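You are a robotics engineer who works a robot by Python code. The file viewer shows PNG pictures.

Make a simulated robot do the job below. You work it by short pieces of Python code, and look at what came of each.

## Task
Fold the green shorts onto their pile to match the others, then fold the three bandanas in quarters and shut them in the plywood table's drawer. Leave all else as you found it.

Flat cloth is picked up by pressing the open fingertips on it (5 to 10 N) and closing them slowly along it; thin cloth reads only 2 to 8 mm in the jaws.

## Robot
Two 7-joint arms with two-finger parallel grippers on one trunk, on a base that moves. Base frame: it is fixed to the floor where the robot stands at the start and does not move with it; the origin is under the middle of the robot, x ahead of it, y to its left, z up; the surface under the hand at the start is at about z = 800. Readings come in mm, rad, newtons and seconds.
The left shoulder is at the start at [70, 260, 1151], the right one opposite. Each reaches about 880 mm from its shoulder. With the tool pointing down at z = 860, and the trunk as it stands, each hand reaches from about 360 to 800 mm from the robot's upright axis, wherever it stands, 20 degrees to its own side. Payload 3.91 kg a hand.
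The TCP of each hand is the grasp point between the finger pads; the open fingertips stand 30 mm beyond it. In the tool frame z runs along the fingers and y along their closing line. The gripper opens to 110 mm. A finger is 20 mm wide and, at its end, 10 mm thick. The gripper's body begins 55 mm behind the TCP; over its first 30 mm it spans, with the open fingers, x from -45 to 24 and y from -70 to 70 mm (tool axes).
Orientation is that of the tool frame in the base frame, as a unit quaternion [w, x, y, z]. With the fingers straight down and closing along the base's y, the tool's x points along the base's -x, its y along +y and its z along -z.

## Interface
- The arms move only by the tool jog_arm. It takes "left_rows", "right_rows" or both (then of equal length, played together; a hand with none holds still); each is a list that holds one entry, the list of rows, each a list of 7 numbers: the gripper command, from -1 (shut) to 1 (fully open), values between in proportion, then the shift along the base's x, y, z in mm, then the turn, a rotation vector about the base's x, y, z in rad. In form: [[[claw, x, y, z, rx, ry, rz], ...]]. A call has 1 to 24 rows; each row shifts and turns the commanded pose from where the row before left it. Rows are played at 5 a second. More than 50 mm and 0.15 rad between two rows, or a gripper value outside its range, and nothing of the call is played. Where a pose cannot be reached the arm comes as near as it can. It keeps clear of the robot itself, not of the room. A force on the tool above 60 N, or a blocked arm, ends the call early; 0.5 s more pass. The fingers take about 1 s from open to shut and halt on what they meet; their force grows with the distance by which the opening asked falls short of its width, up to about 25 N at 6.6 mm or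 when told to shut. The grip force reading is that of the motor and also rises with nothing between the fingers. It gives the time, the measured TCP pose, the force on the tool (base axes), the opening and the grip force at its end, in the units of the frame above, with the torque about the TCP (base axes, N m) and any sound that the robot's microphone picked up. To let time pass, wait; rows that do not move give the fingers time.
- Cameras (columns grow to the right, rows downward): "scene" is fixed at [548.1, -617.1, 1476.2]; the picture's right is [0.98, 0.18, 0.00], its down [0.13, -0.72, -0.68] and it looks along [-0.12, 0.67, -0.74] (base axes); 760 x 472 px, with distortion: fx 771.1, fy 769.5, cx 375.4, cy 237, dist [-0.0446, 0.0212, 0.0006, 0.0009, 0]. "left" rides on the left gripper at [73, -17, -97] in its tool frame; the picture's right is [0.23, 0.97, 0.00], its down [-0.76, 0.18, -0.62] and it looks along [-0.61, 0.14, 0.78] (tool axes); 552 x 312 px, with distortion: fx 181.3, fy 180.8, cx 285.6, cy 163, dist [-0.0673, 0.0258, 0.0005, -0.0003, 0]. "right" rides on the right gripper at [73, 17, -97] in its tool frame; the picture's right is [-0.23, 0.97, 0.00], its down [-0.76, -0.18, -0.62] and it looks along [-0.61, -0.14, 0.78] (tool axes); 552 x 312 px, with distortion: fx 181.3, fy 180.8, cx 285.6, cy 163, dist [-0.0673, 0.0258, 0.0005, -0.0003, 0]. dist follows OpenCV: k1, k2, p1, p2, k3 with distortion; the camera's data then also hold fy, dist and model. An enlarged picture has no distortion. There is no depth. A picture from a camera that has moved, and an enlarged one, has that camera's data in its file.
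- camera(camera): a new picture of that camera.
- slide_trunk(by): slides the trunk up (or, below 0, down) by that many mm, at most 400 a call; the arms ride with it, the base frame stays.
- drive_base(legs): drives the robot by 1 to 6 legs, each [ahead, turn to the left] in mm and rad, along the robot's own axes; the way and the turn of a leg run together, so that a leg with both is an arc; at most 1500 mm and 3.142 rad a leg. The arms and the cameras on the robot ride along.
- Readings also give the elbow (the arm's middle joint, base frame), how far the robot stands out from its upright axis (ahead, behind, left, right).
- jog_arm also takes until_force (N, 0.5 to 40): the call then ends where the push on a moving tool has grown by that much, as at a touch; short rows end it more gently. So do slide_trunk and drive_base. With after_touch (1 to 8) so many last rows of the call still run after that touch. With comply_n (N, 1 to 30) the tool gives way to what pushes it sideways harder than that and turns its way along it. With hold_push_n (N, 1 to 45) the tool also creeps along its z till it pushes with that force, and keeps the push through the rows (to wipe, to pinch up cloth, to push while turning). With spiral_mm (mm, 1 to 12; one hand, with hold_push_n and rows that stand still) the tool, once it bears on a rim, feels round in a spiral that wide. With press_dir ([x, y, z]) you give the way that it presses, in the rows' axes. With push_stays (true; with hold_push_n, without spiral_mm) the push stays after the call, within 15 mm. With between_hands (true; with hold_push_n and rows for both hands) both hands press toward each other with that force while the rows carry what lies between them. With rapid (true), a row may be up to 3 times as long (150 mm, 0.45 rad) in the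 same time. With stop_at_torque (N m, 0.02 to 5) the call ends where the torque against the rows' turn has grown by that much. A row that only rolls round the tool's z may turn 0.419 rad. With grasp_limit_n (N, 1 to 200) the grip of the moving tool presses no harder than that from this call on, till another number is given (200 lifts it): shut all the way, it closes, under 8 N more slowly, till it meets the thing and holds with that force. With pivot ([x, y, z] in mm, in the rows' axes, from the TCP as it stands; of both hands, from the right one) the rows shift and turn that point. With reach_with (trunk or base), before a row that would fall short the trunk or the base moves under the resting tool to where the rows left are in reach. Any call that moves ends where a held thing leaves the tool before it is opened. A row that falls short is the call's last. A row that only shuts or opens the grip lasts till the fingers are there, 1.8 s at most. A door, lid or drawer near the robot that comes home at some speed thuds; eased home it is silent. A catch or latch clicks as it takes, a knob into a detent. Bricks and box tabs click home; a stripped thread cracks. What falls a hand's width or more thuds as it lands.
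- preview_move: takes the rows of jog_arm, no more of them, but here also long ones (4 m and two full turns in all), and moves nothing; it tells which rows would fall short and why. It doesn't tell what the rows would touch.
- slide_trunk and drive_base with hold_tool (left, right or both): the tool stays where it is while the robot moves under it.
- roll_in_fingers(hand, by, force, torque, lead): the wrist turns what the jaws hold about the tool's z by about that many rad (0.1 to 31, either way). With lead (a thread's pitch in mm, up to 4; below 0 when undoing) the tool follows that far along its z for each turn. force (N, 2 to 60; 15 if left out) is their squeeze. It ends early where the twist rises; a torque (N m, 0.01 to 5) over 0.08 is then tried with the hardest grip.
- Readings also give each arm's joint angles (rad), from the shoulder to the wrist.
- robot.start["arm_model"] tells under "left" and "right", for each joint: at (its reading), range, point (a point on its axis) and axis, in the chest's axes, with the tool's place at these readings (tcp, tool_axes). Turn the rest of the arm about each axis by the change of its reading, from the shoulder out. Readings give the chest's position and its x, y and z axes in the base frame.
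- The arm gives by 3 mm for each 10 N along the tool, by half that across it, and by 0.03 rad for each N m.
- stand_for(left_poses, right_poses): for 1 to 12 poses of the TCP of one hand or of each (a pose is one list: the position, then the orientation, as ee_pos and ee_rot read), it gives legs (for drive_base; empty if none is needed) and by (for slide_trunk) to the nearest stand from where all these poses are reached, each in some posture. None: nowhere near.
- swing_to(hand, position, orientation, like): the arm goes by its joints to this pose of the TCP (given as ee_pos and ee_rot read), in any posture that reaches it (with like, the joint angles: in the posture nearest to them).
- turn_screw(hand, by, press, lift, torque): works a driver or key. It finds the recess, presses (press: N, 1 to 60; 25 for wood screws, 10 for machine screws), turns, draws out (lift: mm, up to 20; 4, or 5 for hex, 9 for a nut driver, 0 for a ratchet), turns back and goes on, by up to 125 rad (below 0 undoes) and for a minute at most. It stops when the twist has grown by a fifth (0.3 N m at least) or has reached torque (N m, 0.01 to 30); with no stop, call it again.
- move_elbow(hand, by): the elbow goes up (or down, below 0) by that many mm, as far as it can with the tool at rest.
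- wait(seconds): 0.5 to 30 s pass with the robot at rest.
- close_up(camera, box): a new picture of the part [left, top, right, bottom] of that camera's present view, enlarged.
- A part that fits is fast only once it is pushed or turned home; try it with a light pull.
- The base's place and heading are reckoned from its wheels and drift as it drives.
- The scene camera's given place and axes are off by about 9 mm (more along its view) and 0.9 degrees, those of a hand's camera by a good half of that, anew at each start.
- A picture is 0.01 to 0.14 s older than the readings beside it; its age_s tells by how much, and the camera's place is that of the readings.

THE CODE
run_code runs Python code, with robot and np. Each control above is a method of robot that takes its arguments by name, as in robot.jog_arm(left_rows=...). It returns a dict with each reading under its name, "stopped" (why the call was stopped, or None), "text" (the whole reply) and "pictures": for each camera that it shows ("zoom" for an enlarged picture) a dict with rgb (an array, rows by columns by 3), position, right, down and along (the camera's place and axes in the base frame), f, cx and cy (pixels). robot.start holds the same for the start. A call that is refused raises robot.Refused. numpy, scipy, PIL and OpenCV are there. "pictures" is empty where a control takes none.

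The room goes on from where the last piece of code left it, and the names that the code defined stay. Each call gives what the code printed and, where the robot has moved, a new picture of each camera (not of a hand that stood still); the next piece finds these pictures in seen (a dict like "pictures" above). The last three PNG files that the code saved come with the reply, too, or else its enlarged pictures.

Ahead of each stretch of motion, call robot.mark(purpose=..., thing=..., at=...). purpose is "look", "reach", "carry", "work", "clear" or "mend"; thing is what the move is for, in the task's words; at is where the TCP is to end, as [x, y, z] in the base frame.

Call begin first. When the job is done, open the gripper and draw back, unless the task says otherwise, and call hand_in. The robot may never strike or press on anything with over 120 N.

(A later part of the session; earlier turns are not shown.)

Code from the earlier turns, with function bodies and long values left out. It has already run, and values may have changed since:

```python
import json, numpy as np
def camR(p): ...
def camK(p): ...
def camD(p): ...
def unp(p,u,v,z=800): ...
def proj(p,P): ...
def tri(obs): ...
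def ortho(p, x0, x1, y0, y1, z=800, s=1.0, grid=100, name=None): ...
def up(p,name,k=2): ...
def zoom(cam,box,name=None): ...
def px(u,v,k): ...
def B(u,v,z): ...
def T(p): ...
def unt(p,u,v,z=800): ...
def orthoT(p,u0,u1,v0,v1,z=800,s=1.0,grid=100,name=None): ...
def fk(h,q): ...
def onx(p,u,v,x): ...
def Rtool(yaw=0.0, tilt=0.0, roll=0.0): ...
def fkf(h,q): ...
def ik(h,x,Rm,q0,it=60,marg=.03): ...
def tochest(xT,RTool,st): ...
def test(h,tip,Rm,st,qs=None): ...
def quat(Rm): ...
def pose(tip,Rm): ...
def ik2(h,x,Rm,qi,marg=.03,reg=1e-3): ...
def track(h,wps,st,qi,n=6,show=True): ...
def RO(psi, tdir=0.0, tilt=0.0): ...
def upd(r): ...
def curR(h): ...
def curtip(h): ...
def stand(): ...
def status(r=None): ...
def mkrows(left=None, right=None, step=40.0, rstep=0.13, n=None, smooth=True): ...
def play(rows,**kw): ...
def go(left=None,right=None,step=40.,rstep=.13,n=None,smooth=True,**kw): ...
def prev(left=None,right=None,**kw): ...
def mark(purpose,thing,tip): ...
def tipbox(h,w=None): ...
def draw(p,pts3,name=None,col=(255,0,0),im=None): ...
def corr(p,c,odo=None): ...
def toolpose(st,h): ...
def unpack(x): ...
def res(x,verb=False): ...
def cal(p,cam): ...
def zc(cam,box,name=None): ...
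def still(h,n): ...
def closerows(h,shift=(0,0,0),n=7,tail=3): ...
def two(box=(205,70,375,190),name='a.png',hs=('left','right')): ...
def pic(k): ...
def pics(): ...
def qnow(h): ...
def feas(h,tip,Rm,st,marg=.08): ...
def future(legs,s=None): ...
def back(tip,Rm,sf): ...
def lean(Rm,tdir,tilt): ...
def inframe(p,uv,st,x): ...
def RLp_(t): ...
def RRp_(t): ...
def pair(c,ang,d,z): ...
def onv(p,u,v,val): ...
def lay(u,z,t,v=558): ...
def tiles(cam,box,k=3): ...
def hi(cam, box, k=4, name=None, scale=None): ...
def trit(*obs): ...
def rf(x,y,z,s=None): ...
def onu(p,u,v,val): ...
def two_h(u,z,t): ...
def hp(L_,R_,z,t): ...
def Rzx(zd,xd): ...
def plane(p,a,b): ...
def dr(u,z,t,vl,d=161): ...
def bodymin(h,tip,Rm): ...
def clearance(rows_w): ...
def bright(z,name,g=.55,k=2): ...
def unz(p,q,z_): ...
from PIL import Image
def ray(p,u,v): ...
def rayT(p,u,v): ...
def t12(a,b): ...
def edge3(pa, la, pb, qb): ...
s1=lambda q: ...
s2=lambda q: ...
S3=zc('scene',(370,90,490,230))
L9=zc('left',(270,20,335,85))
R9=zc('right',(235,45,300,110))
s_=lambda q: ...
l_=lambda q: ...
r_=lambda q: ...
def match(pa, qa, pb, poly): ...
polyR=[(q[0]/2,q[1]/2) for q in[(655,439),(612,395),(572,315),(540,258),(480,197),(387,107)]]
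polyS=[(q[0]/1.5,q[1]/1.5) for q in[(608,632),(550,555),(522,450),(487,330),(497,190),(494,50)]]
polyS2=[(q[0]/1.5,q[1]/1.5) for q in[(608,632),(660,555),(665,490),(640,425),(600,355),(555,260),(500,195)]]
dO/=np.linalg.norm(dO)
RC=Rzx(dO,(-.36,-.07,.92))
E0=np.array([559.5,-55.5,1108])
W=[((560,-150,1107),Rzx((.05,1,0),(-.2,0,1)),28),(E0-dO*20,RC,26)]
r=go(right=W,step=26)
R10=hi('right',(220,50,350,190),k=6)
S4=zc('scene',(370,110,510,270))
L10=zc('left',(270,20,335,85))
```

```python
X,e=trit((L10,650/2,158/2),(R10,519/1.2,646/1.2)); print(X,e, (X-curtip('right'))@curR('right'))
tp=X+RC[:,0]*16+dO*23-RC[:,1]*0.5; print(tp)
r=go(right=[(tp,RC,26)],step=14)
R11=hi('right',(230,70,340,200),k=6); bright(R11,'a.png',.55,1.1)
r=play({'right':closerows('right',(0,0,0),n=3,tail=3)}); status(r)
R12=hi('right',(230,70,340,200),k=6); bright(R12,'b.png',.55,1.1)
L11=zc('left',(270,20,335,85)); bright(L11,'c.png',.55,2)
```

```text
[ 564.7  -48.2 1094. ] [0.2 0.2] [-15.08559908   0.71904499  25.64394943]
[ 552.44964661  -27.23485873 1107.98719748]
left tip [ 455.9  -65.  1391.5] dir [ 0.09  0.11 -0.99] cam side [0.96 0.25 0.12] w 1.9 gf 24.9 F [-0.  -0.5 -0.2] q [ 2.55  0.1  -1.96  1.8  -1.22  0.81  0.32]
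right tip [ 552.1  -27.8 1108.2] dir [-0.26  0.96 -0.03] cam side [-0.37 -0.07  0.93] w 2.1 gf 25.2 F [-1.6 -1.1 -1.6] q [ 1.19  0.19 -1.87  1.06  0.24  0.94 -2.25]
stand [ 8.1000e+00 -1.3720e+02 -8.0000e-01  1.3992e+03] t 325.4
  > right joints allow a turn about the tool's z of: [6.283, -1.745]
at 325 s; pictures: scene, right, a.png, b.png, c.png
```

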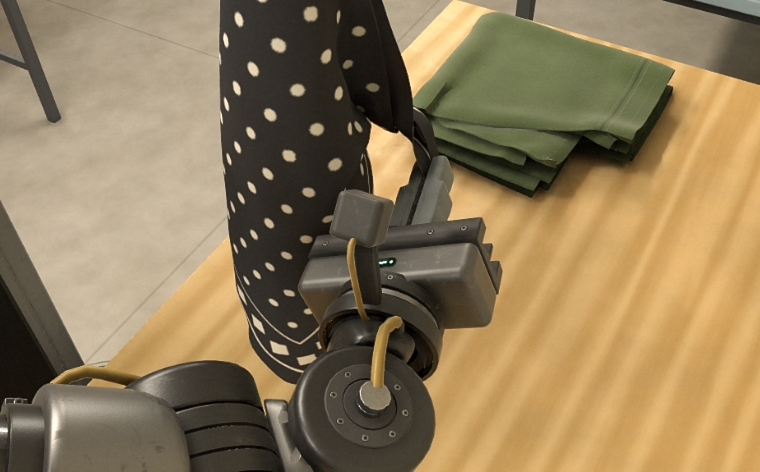

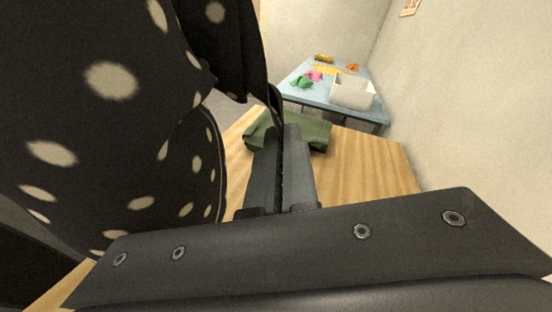

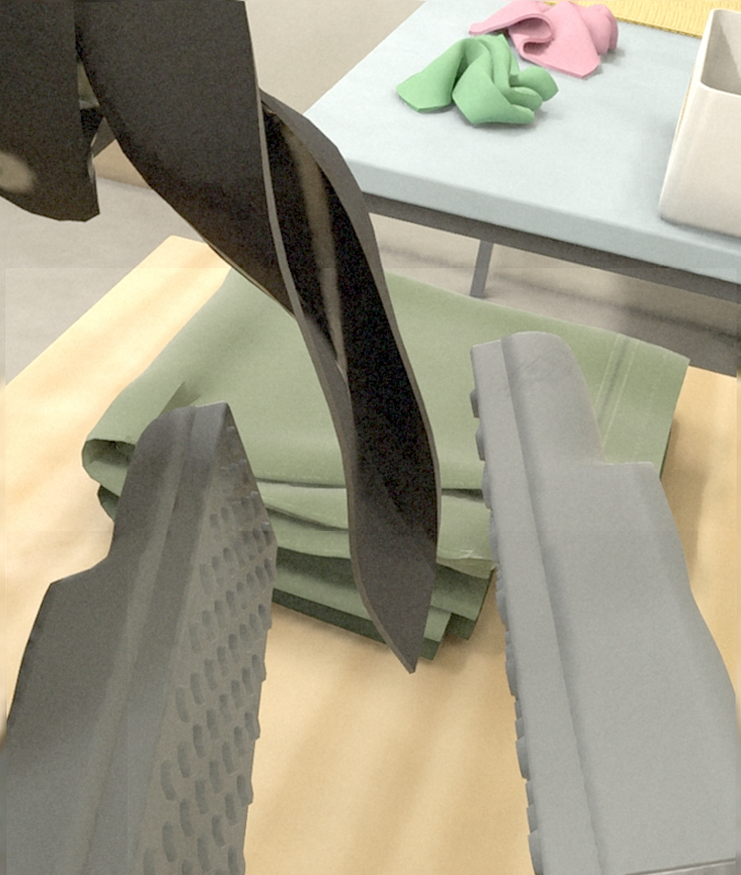

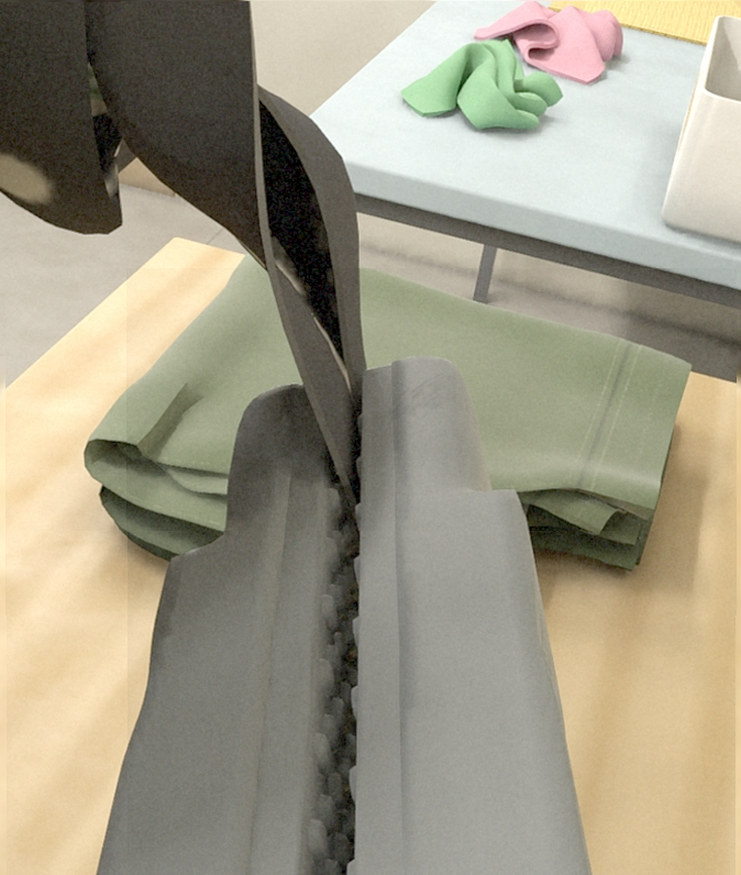

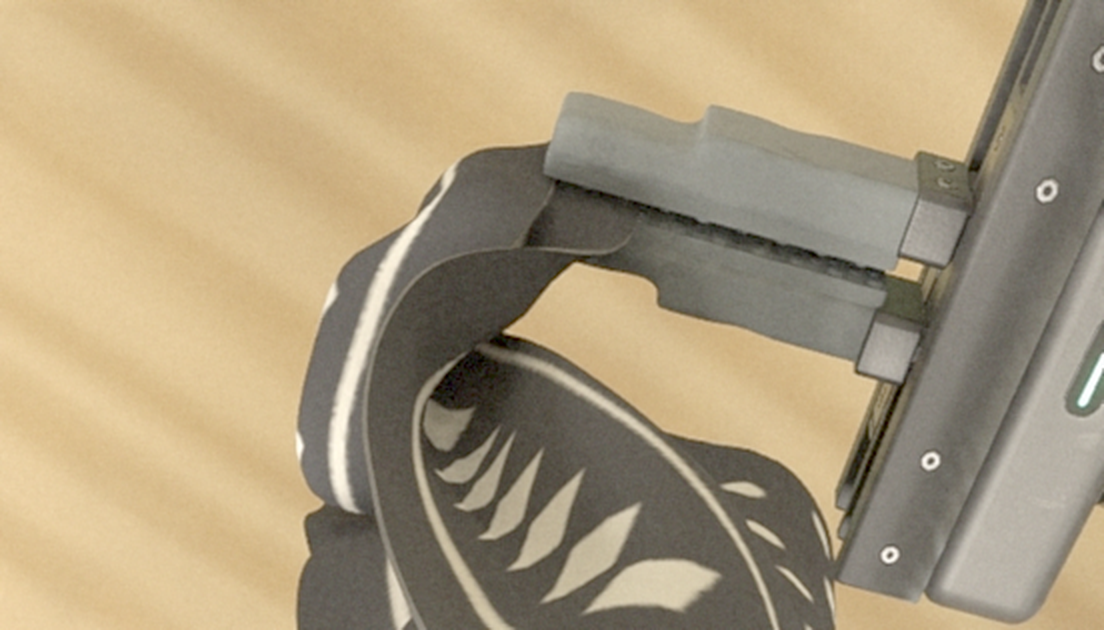

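```python
Wl=[((462,-35,1375),RO(155,30,10),0),((468,20,1335),RO(118,10,13),0),((470,72,1280),RO(90,0,15),0)]
Wr=[((545,-115,1125),Rzx((0,.93,-.35),(-.2,.35,.92)),0),((510,-205,1190),Rzx((.15,.55,-.82),(-.05,.82,.55)),0),((470,-272,1280),RO(270,0,15),0)]
for a,b in zip(Wl,Wr): print(np.linalg.norm((np.array(a[0])-22*a[1][:,2])-(np.array(b[0])-20*b[1][:,2])).round())
prev(left=Wl,right=Wr)
mark('work','black bandana',(470,-272,1280))
r=go(left=Wl,right=Wr,step=24,rstep=.12); status(r)
r=upd(robot.wait(seconds=.8))
P=pics()
Image.fromarray(P['scene']['rgb']).resize((1520,944),Image.LANCZOS).save('s.png')
R6=hi('right',(170,0,400,190),k=4); bright(R6,'b.png',.6,1.2)
```

```text
295.0
282.0
344.0
15 rows: every row is in reach
left tip [ 469.2   73.4 1279.9] dir [ 0.26  0.   -0.97] cam side [ 0. -1. -0.] w 1.9 gf 24.7 F [ 0.1 -0.7 -0.5] q [ 2.46  0.51 -2.16  2.29 -1.04  0.25 -1.44]
right tip [ 469.3 -270.6 1280.2] dir [ 0.26 -0.   -0.96] cam side [ 0.01  1.   -0.  ] w 2.1 gf 25.2 F [ 0.2  0.3 -0.3] q [ 2.43  0.27 -2.09  2.2  -0.97  0.27 -1.29]
stand [ 8.1000e+00 -1.3720e+02 -8.0000e-01  1.3994e+03] t 330.0
  > left joints allow a turn about the tool's z of: [1.571, -4.363]
  > right joints allow a turn about the tool's z of: [4.189, -1.745]
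at 332 s; pictures: scene, right, left, s.png, b.png
```

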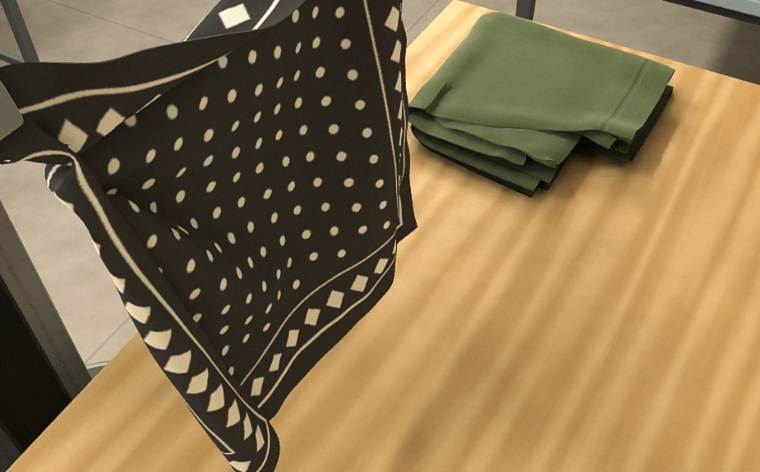

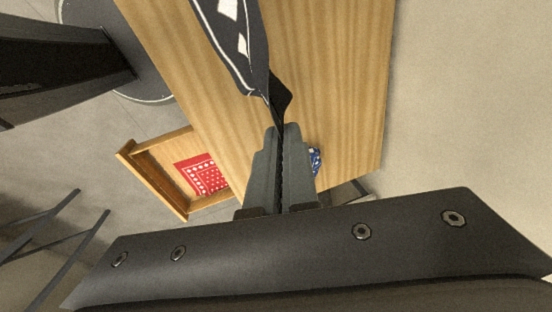

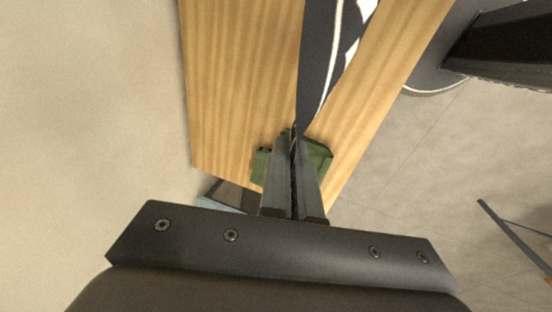

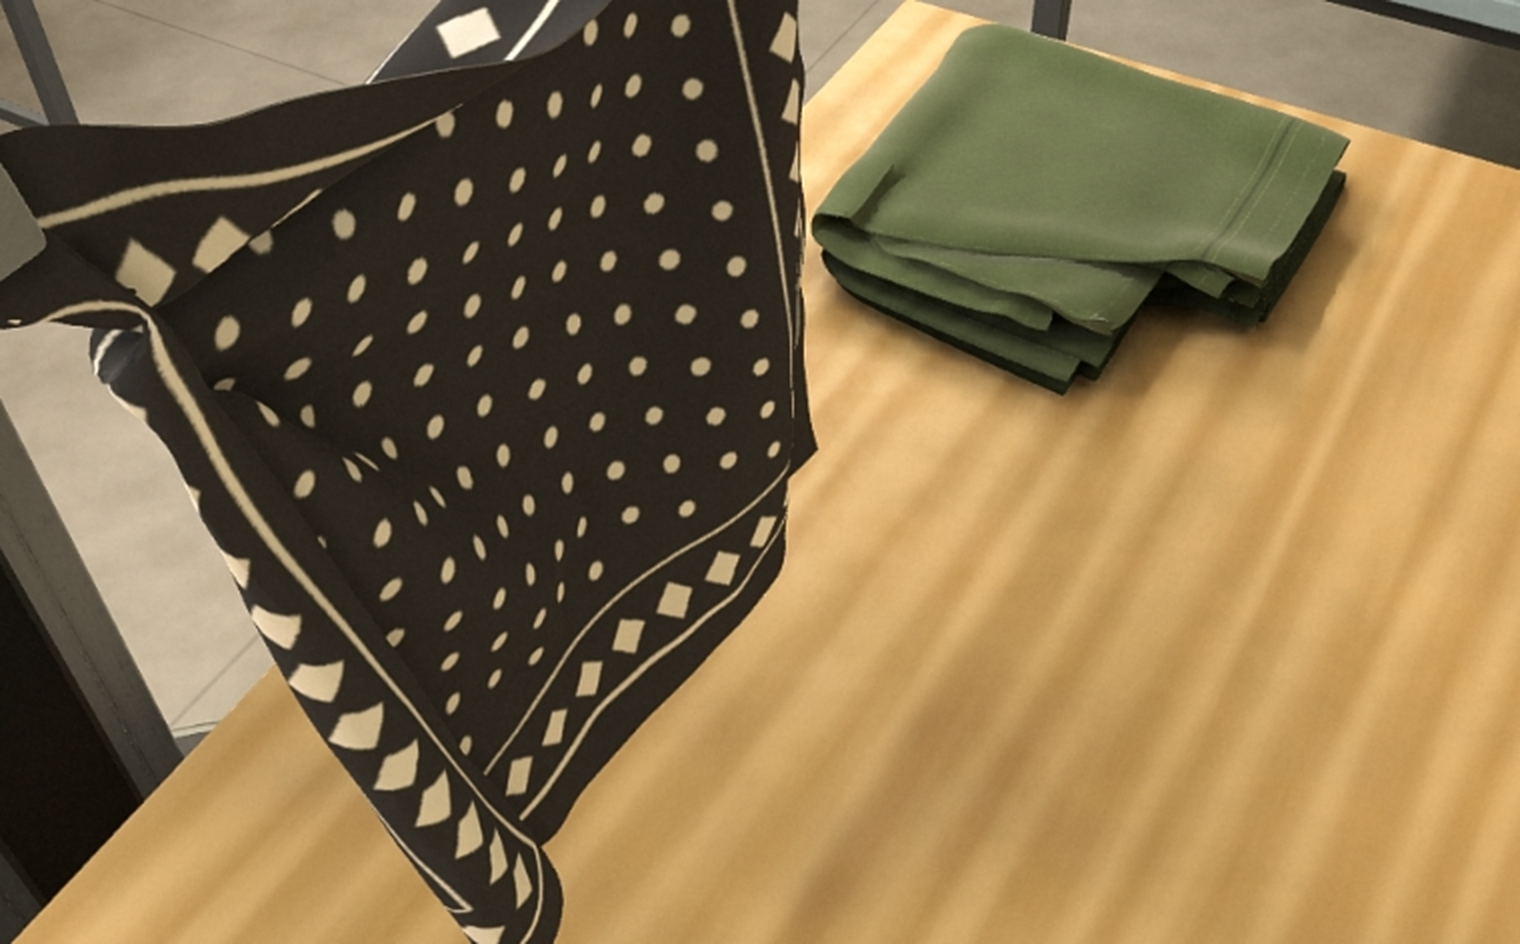

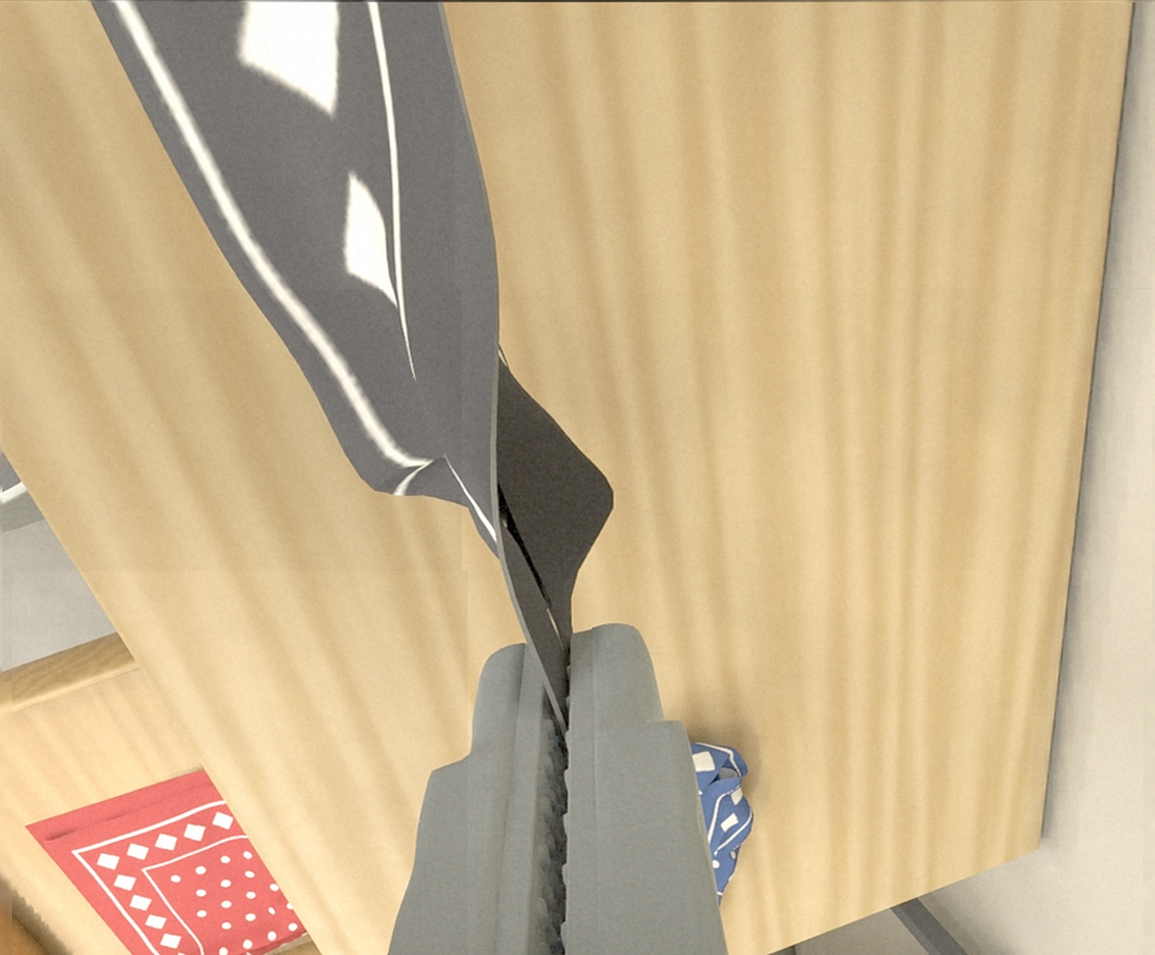

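```python
r=go(left=[((470,86,1280),RO(90,0,15),0)],right=[((470,-286,1280),RO(270,0,15),0)],step=3.5,until_force=2.5); status(r)
r=upd(robot.wait(seconds=.5)); status(r)
P=pics()
Image.fromarray(P['scene']['rgb']).resize((1520,944),Image.LANCZOS).save('s.png')
S5=zc('scene',(0,50,190,230)); bright(S5,'a.png',.55,1.5)
R6=hi('right',(200,20,360,170),k=5); bright(R6,'b.png',.6,1.2)
```

```text
left tip [ 470.2   85.6 1279.9] dir [ 0.26  0.   -0.96] cam side [ 0. -1. -0.] w 1.9 gf 25.1 F [-0.2 -0.6 -0.3] q [ 2.47  0.54 -2.17  2.3  -1.05  0.24 -1.47]
right tip [ 470.  -286.2 1279.7] dir [ 0.26 -0.   -0.97] cam side [-0.  1. -0.] w 2.1 gf 25.2 F [ 0.2  0.1 -0.4] q [ 2.43  0.32 -2.1   2.22 -0.98  0.27 -1.33]
stand [ 8.1000e+00 -1.3720e+02 -8.0000e-01  1.3994e+03] t 333.8
  > left joints allow a turn about the tool's z of: [1.396, -4.363]
  > right joints allow a turn about the tool's z of: [4.363, -1.571]
left tip [ 470.2   85.6 1279.9] dir [ 0.26  0.   -0.96] cam side [ 0. -1. -0.] w 1.9 gf 25.1 F [-0.2 -0.7 -0.4] q [ 2.47  0.54 -2.17  2.3  -1.05  0.24 -1.47]
right tip [ 470.  -286.2 1279.6] dir [ 0.26 -0.   -0.97] cam side [-0.  1. -0.] w 2.1 gf 24.7 F [ 0.2  0.3 -0.3] q [ 2.43  0.32 -2.1   2.22 -0.98  0.27 -1.33]
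stand [ 8.1000e+00 -1.3720e+02 -8.0000e-01  1.3994e+03] t 334.4
at 334 s; pictures: scene, right, left, s.png, a.png, b.png
```

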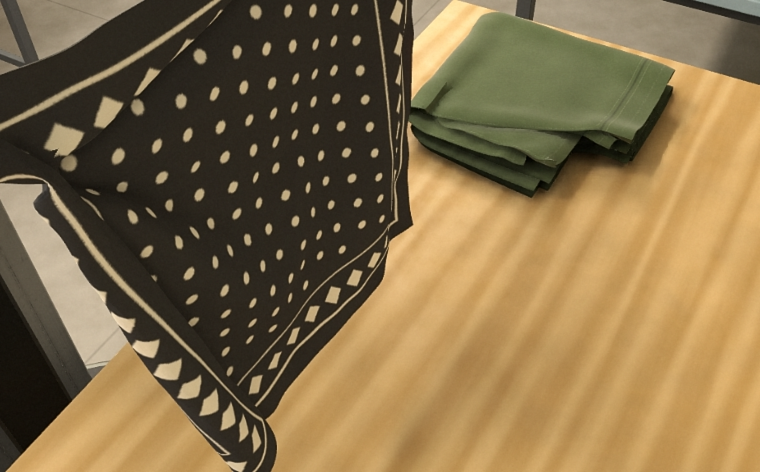

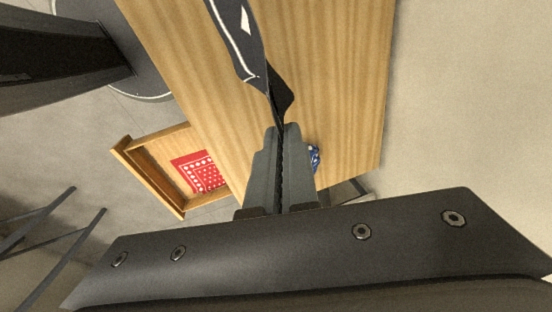

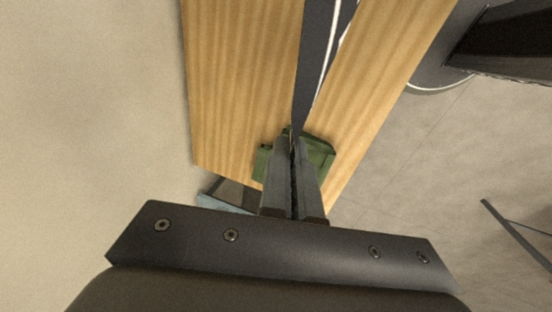

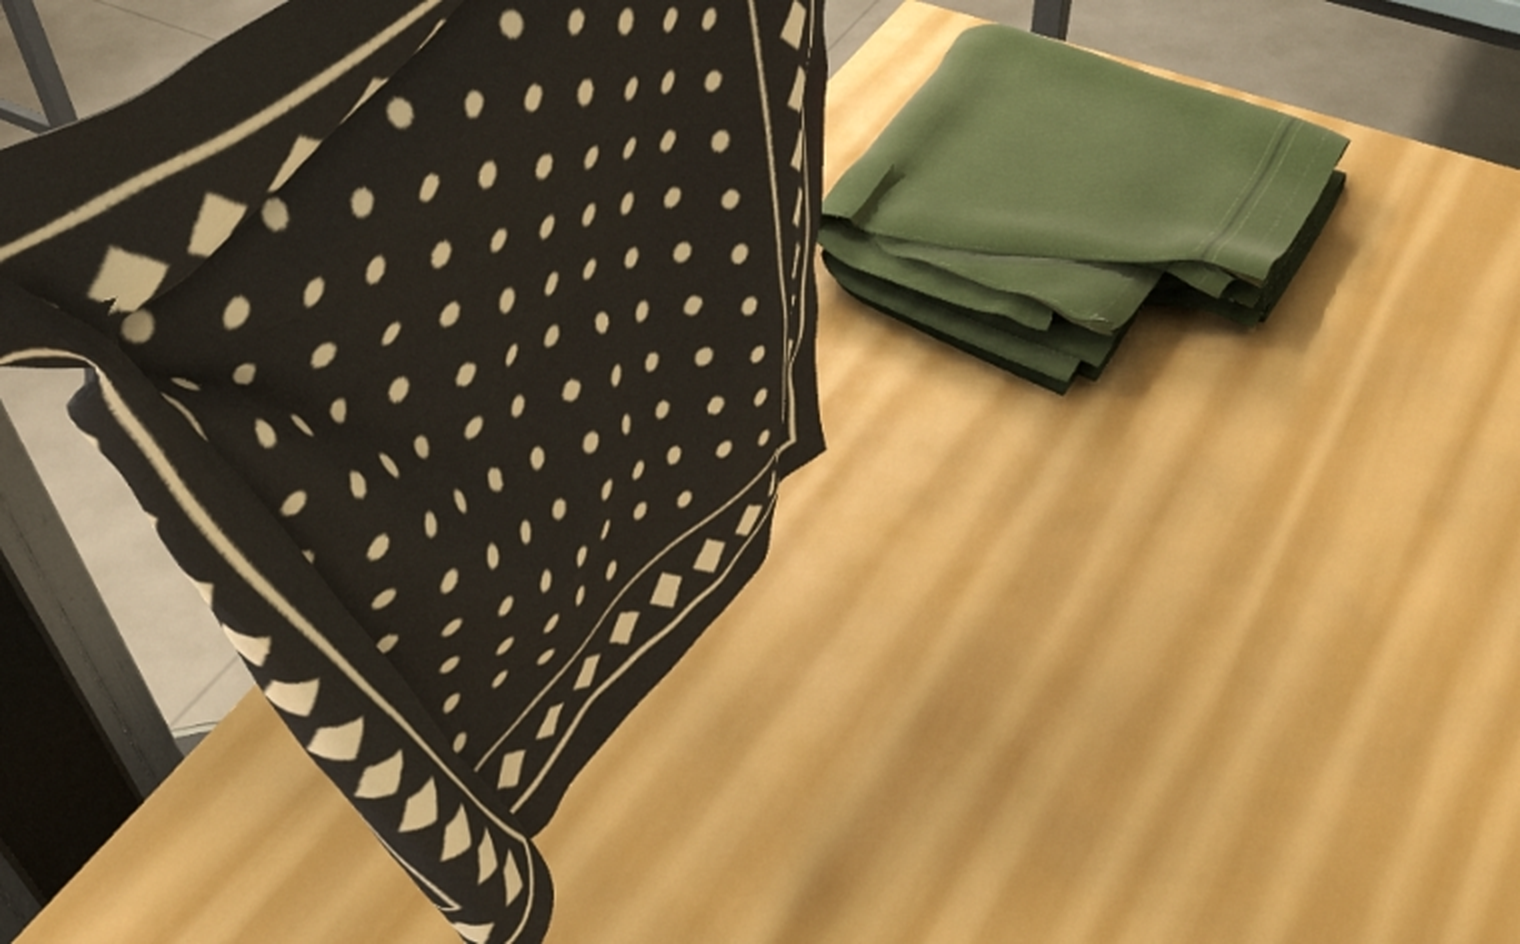

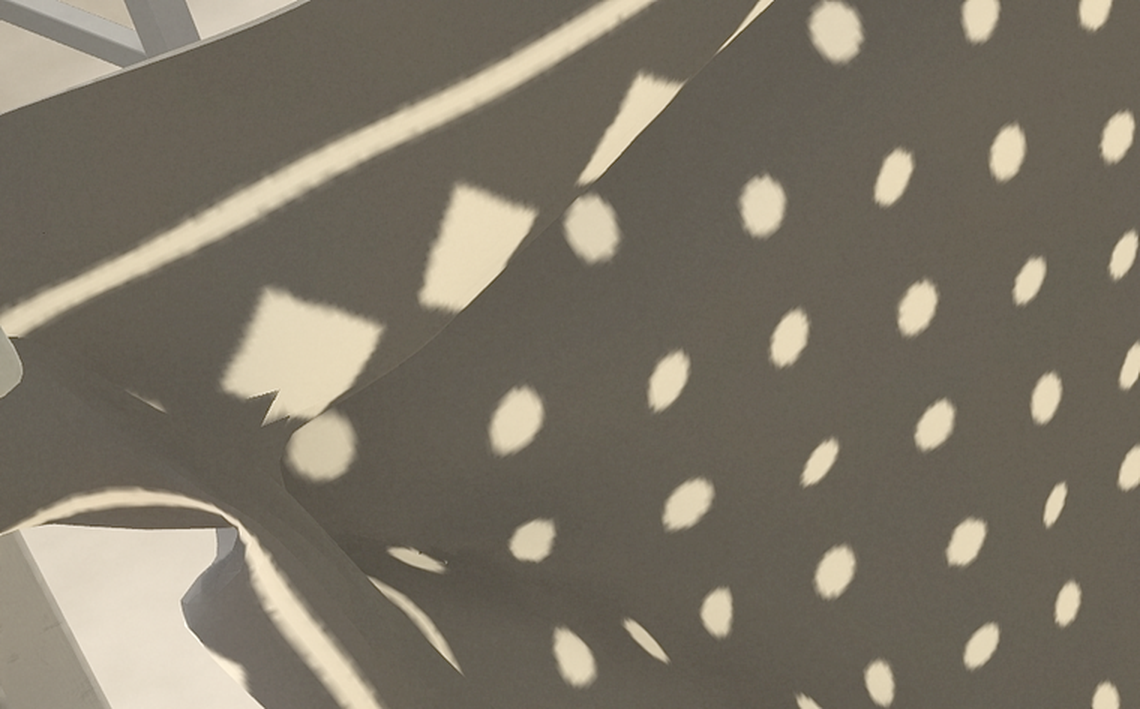

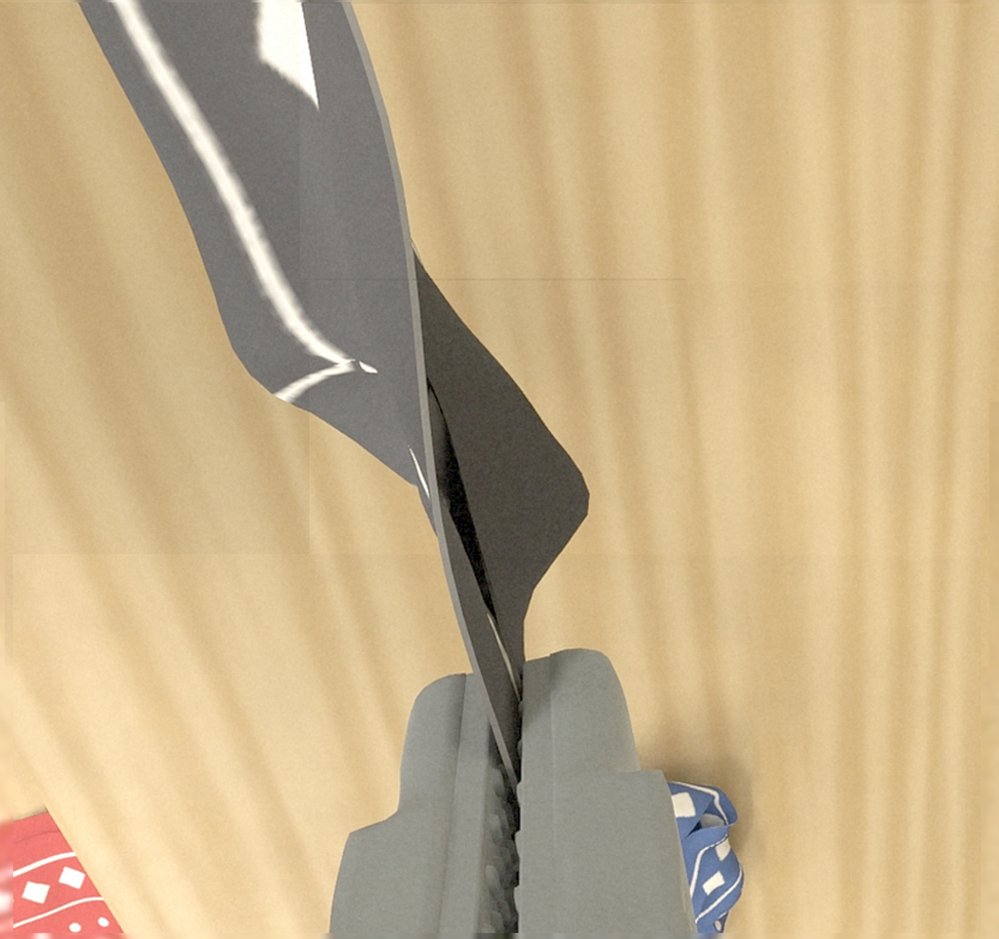

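```python
W=[((468,-280,1280),RO(225,0,15),0),((464,-272,1280),RO(165,0,15),0)]
prev(right=W)
r=go(right=W,rstep=.145); status(r)
r=upd(robot.wait(seconds=.8))
P=pics()
Image.fromarray(P['scene']['rgb']).resize((1520,944),Image.LANCZOS).save('s.png')
S5=zc('scene',(0,50,190,230)); bright(S5,'a.png',.55,1.5)
R6=hi('right',(120,0,360,190),k=4); bright(R6,'b.png',.6,1.2)
```

```text
15 rows: every row is in reach
left tip [ 469.6   86.1 1280.4] dir [ 0.26  0.   -0.96] cam side [ 0. -1. -0.] w 1.9 gf 25.2 F [-0.2 -0.7 -0.3] q [ 2.47  0.54 -2.17  2.3  -1.05  0.24 -1.47]
right tip [ 464.1 -272.3 1280.2] dir [ 0.27 -0.   -0.96] cam side [ 0.93 -0.26  0.26] w 2.1 gf 25.3 F [ 0.1  0.3 -0.2] q [ 2.41  0.29 -2.05  2.22 -1.01  0.26  0.55]
stand [ 8.1000e+00 -1.3720e+02 -8.0000e-01  1.3988e+03] t 337.5
  > right joints allow a turn about the tool's z of: [2.443, -3.491]
at 340 s; pictures: scene, right, s.png, a.png, b.png
```

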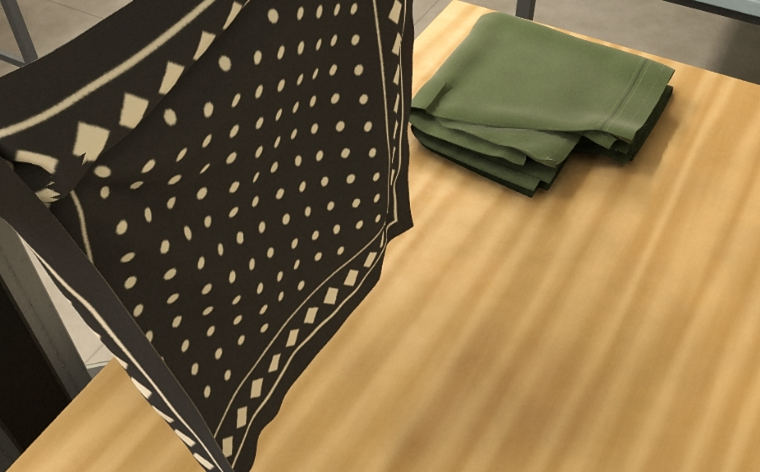

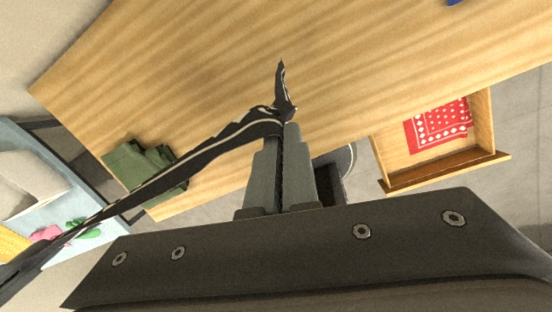

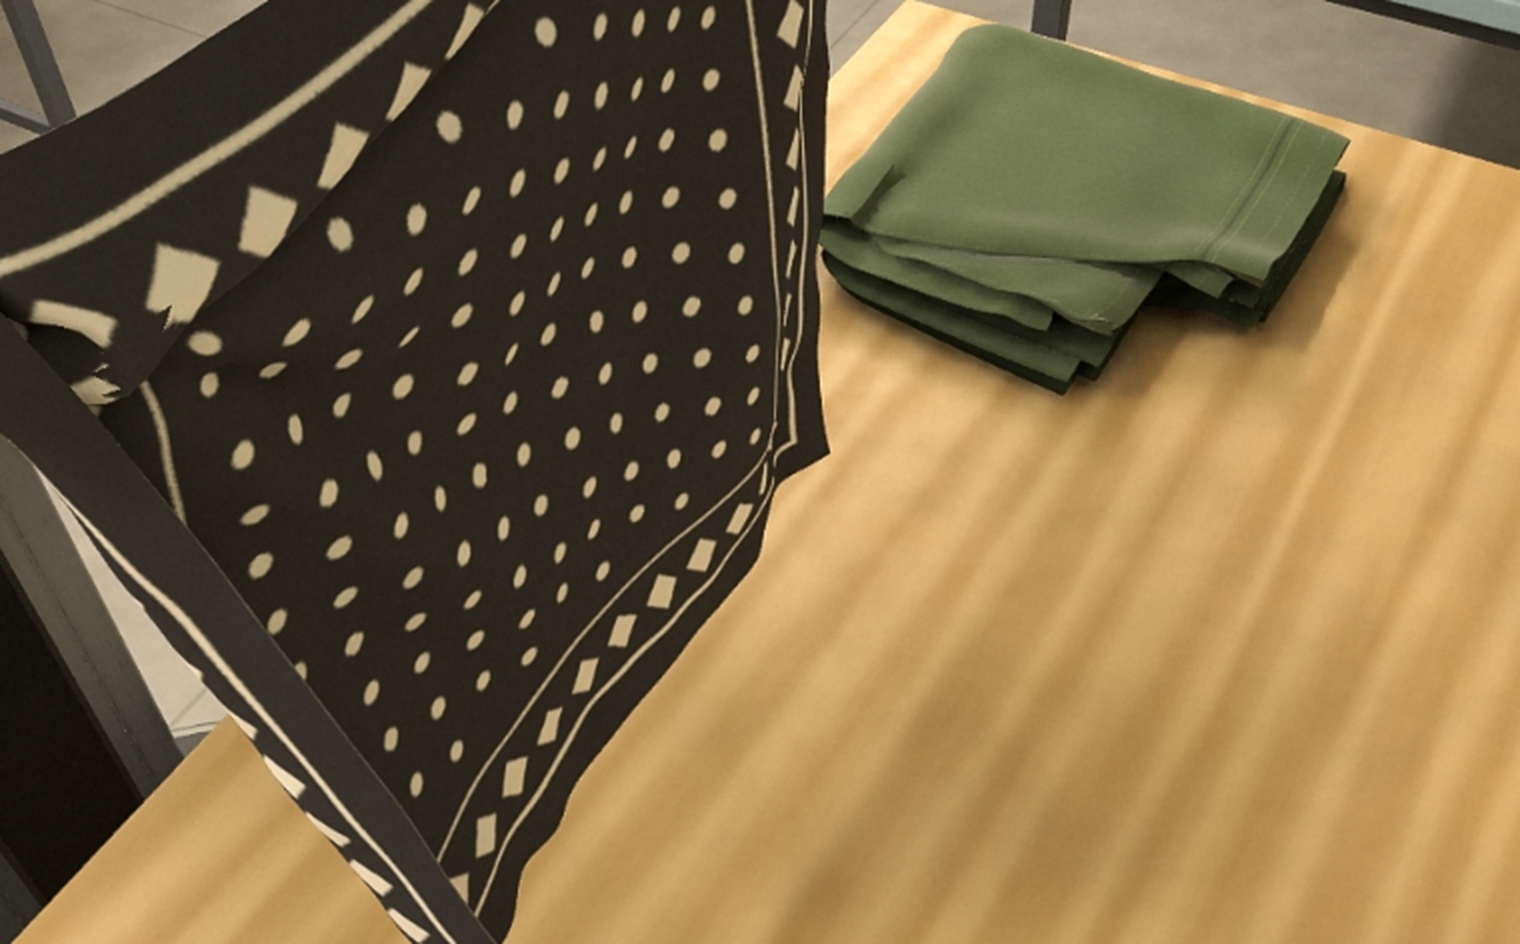

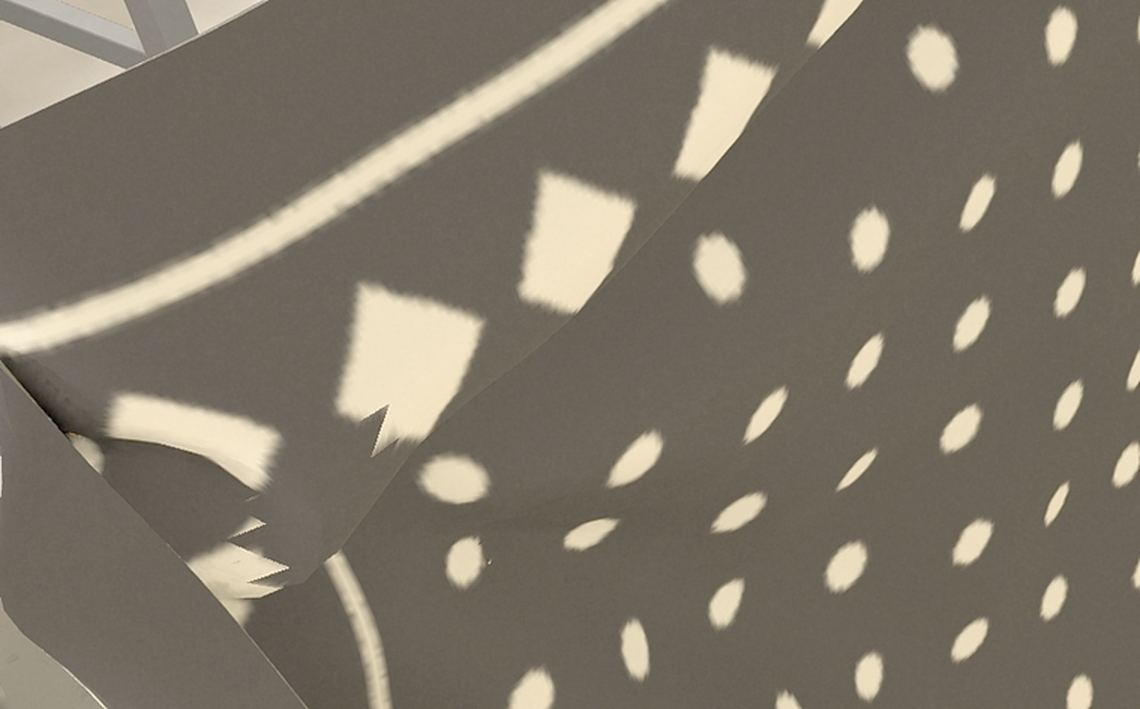

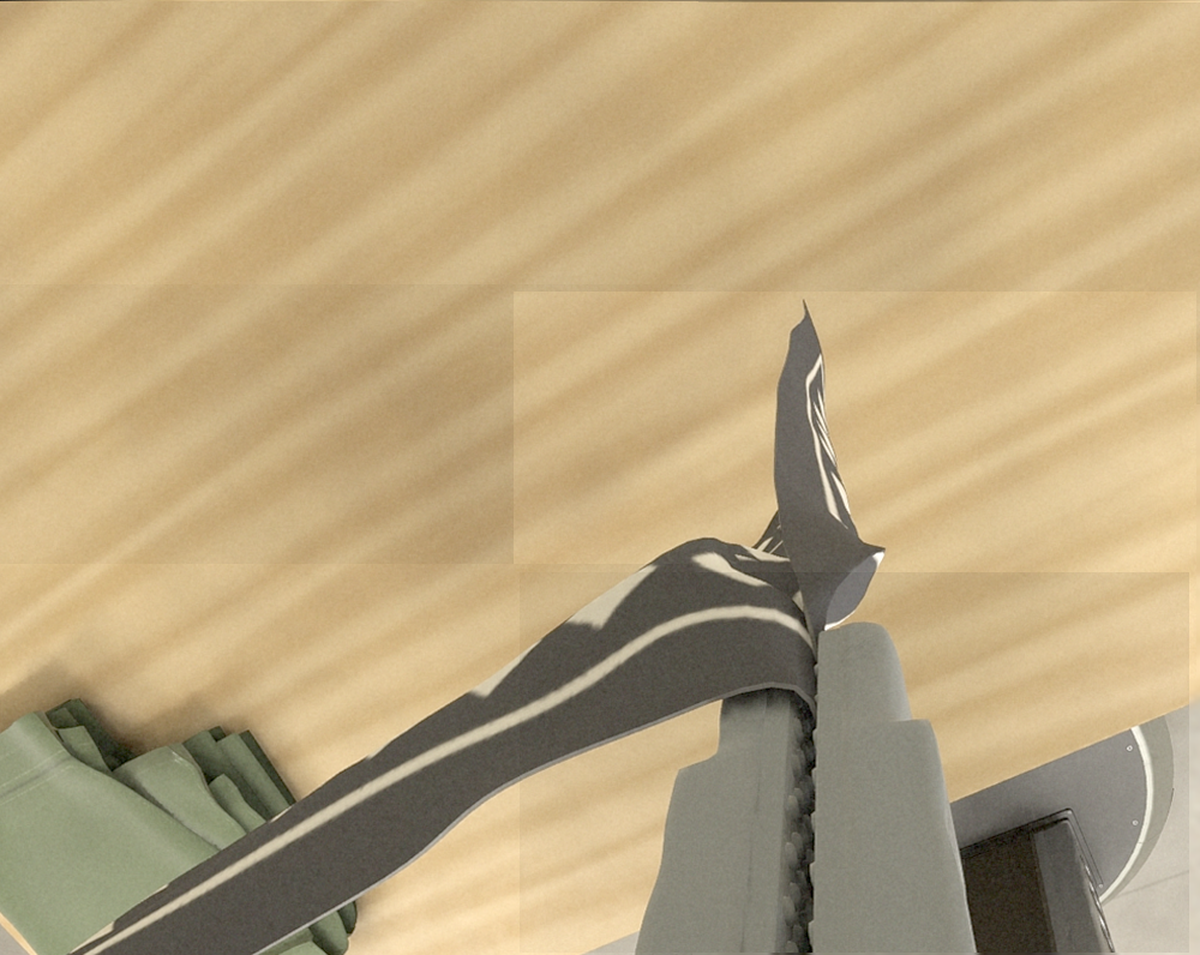

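```python
W=[((468,-263,1280),RO(105,0,15),0)]
prev(right=W)
r=go(right=W,rstep=.145); status(r)
r=upd(robot.wait(seconds=.8))
P=pics()
Image.fromarray(P['scene']['rgb']).resize((1520,944),Image.LANCZOS).save('s.png')
S5=zc('scene',(0,50,190,230)); bright(S5,'a.png',.55,1.5)
R6=hi('right',(170,20,400,210),k=4); bright(R6,'b.png',.6,1.2)
```

```text
9 rows: every row is in reach
left tip [ 469.8   85.7 1280.3] dir [ 0.26  0.   -0.96] cam side [-0. -1. -0.] w 1.9 gf 25.3 F [ 0.1 -2.7 -0.3] q [ 2.47  0.54 -2.17  2.3  -1.05  0.24 -1.47]
right tip [ 467.5 -261.7 1280. ] dir [ 0.25  0.   -0.97] cam side [ 0.25 -0.97  0.06] w 2.1 gf 25.6 F [ 0.   2.3 -0.4] q [ 2.38  0.28 -2.02  2.18 -1.03  0.28  1.59]
stand [ 8.1000e+00 -1.3720e+02 -8.0000e-01  1.3993e+03] t 342.1
  > right joints allow a turn about the tool's z of: [1.396, -4.538]
at 343 s; pictures: scene, right, s.png, a.png, b.png
```

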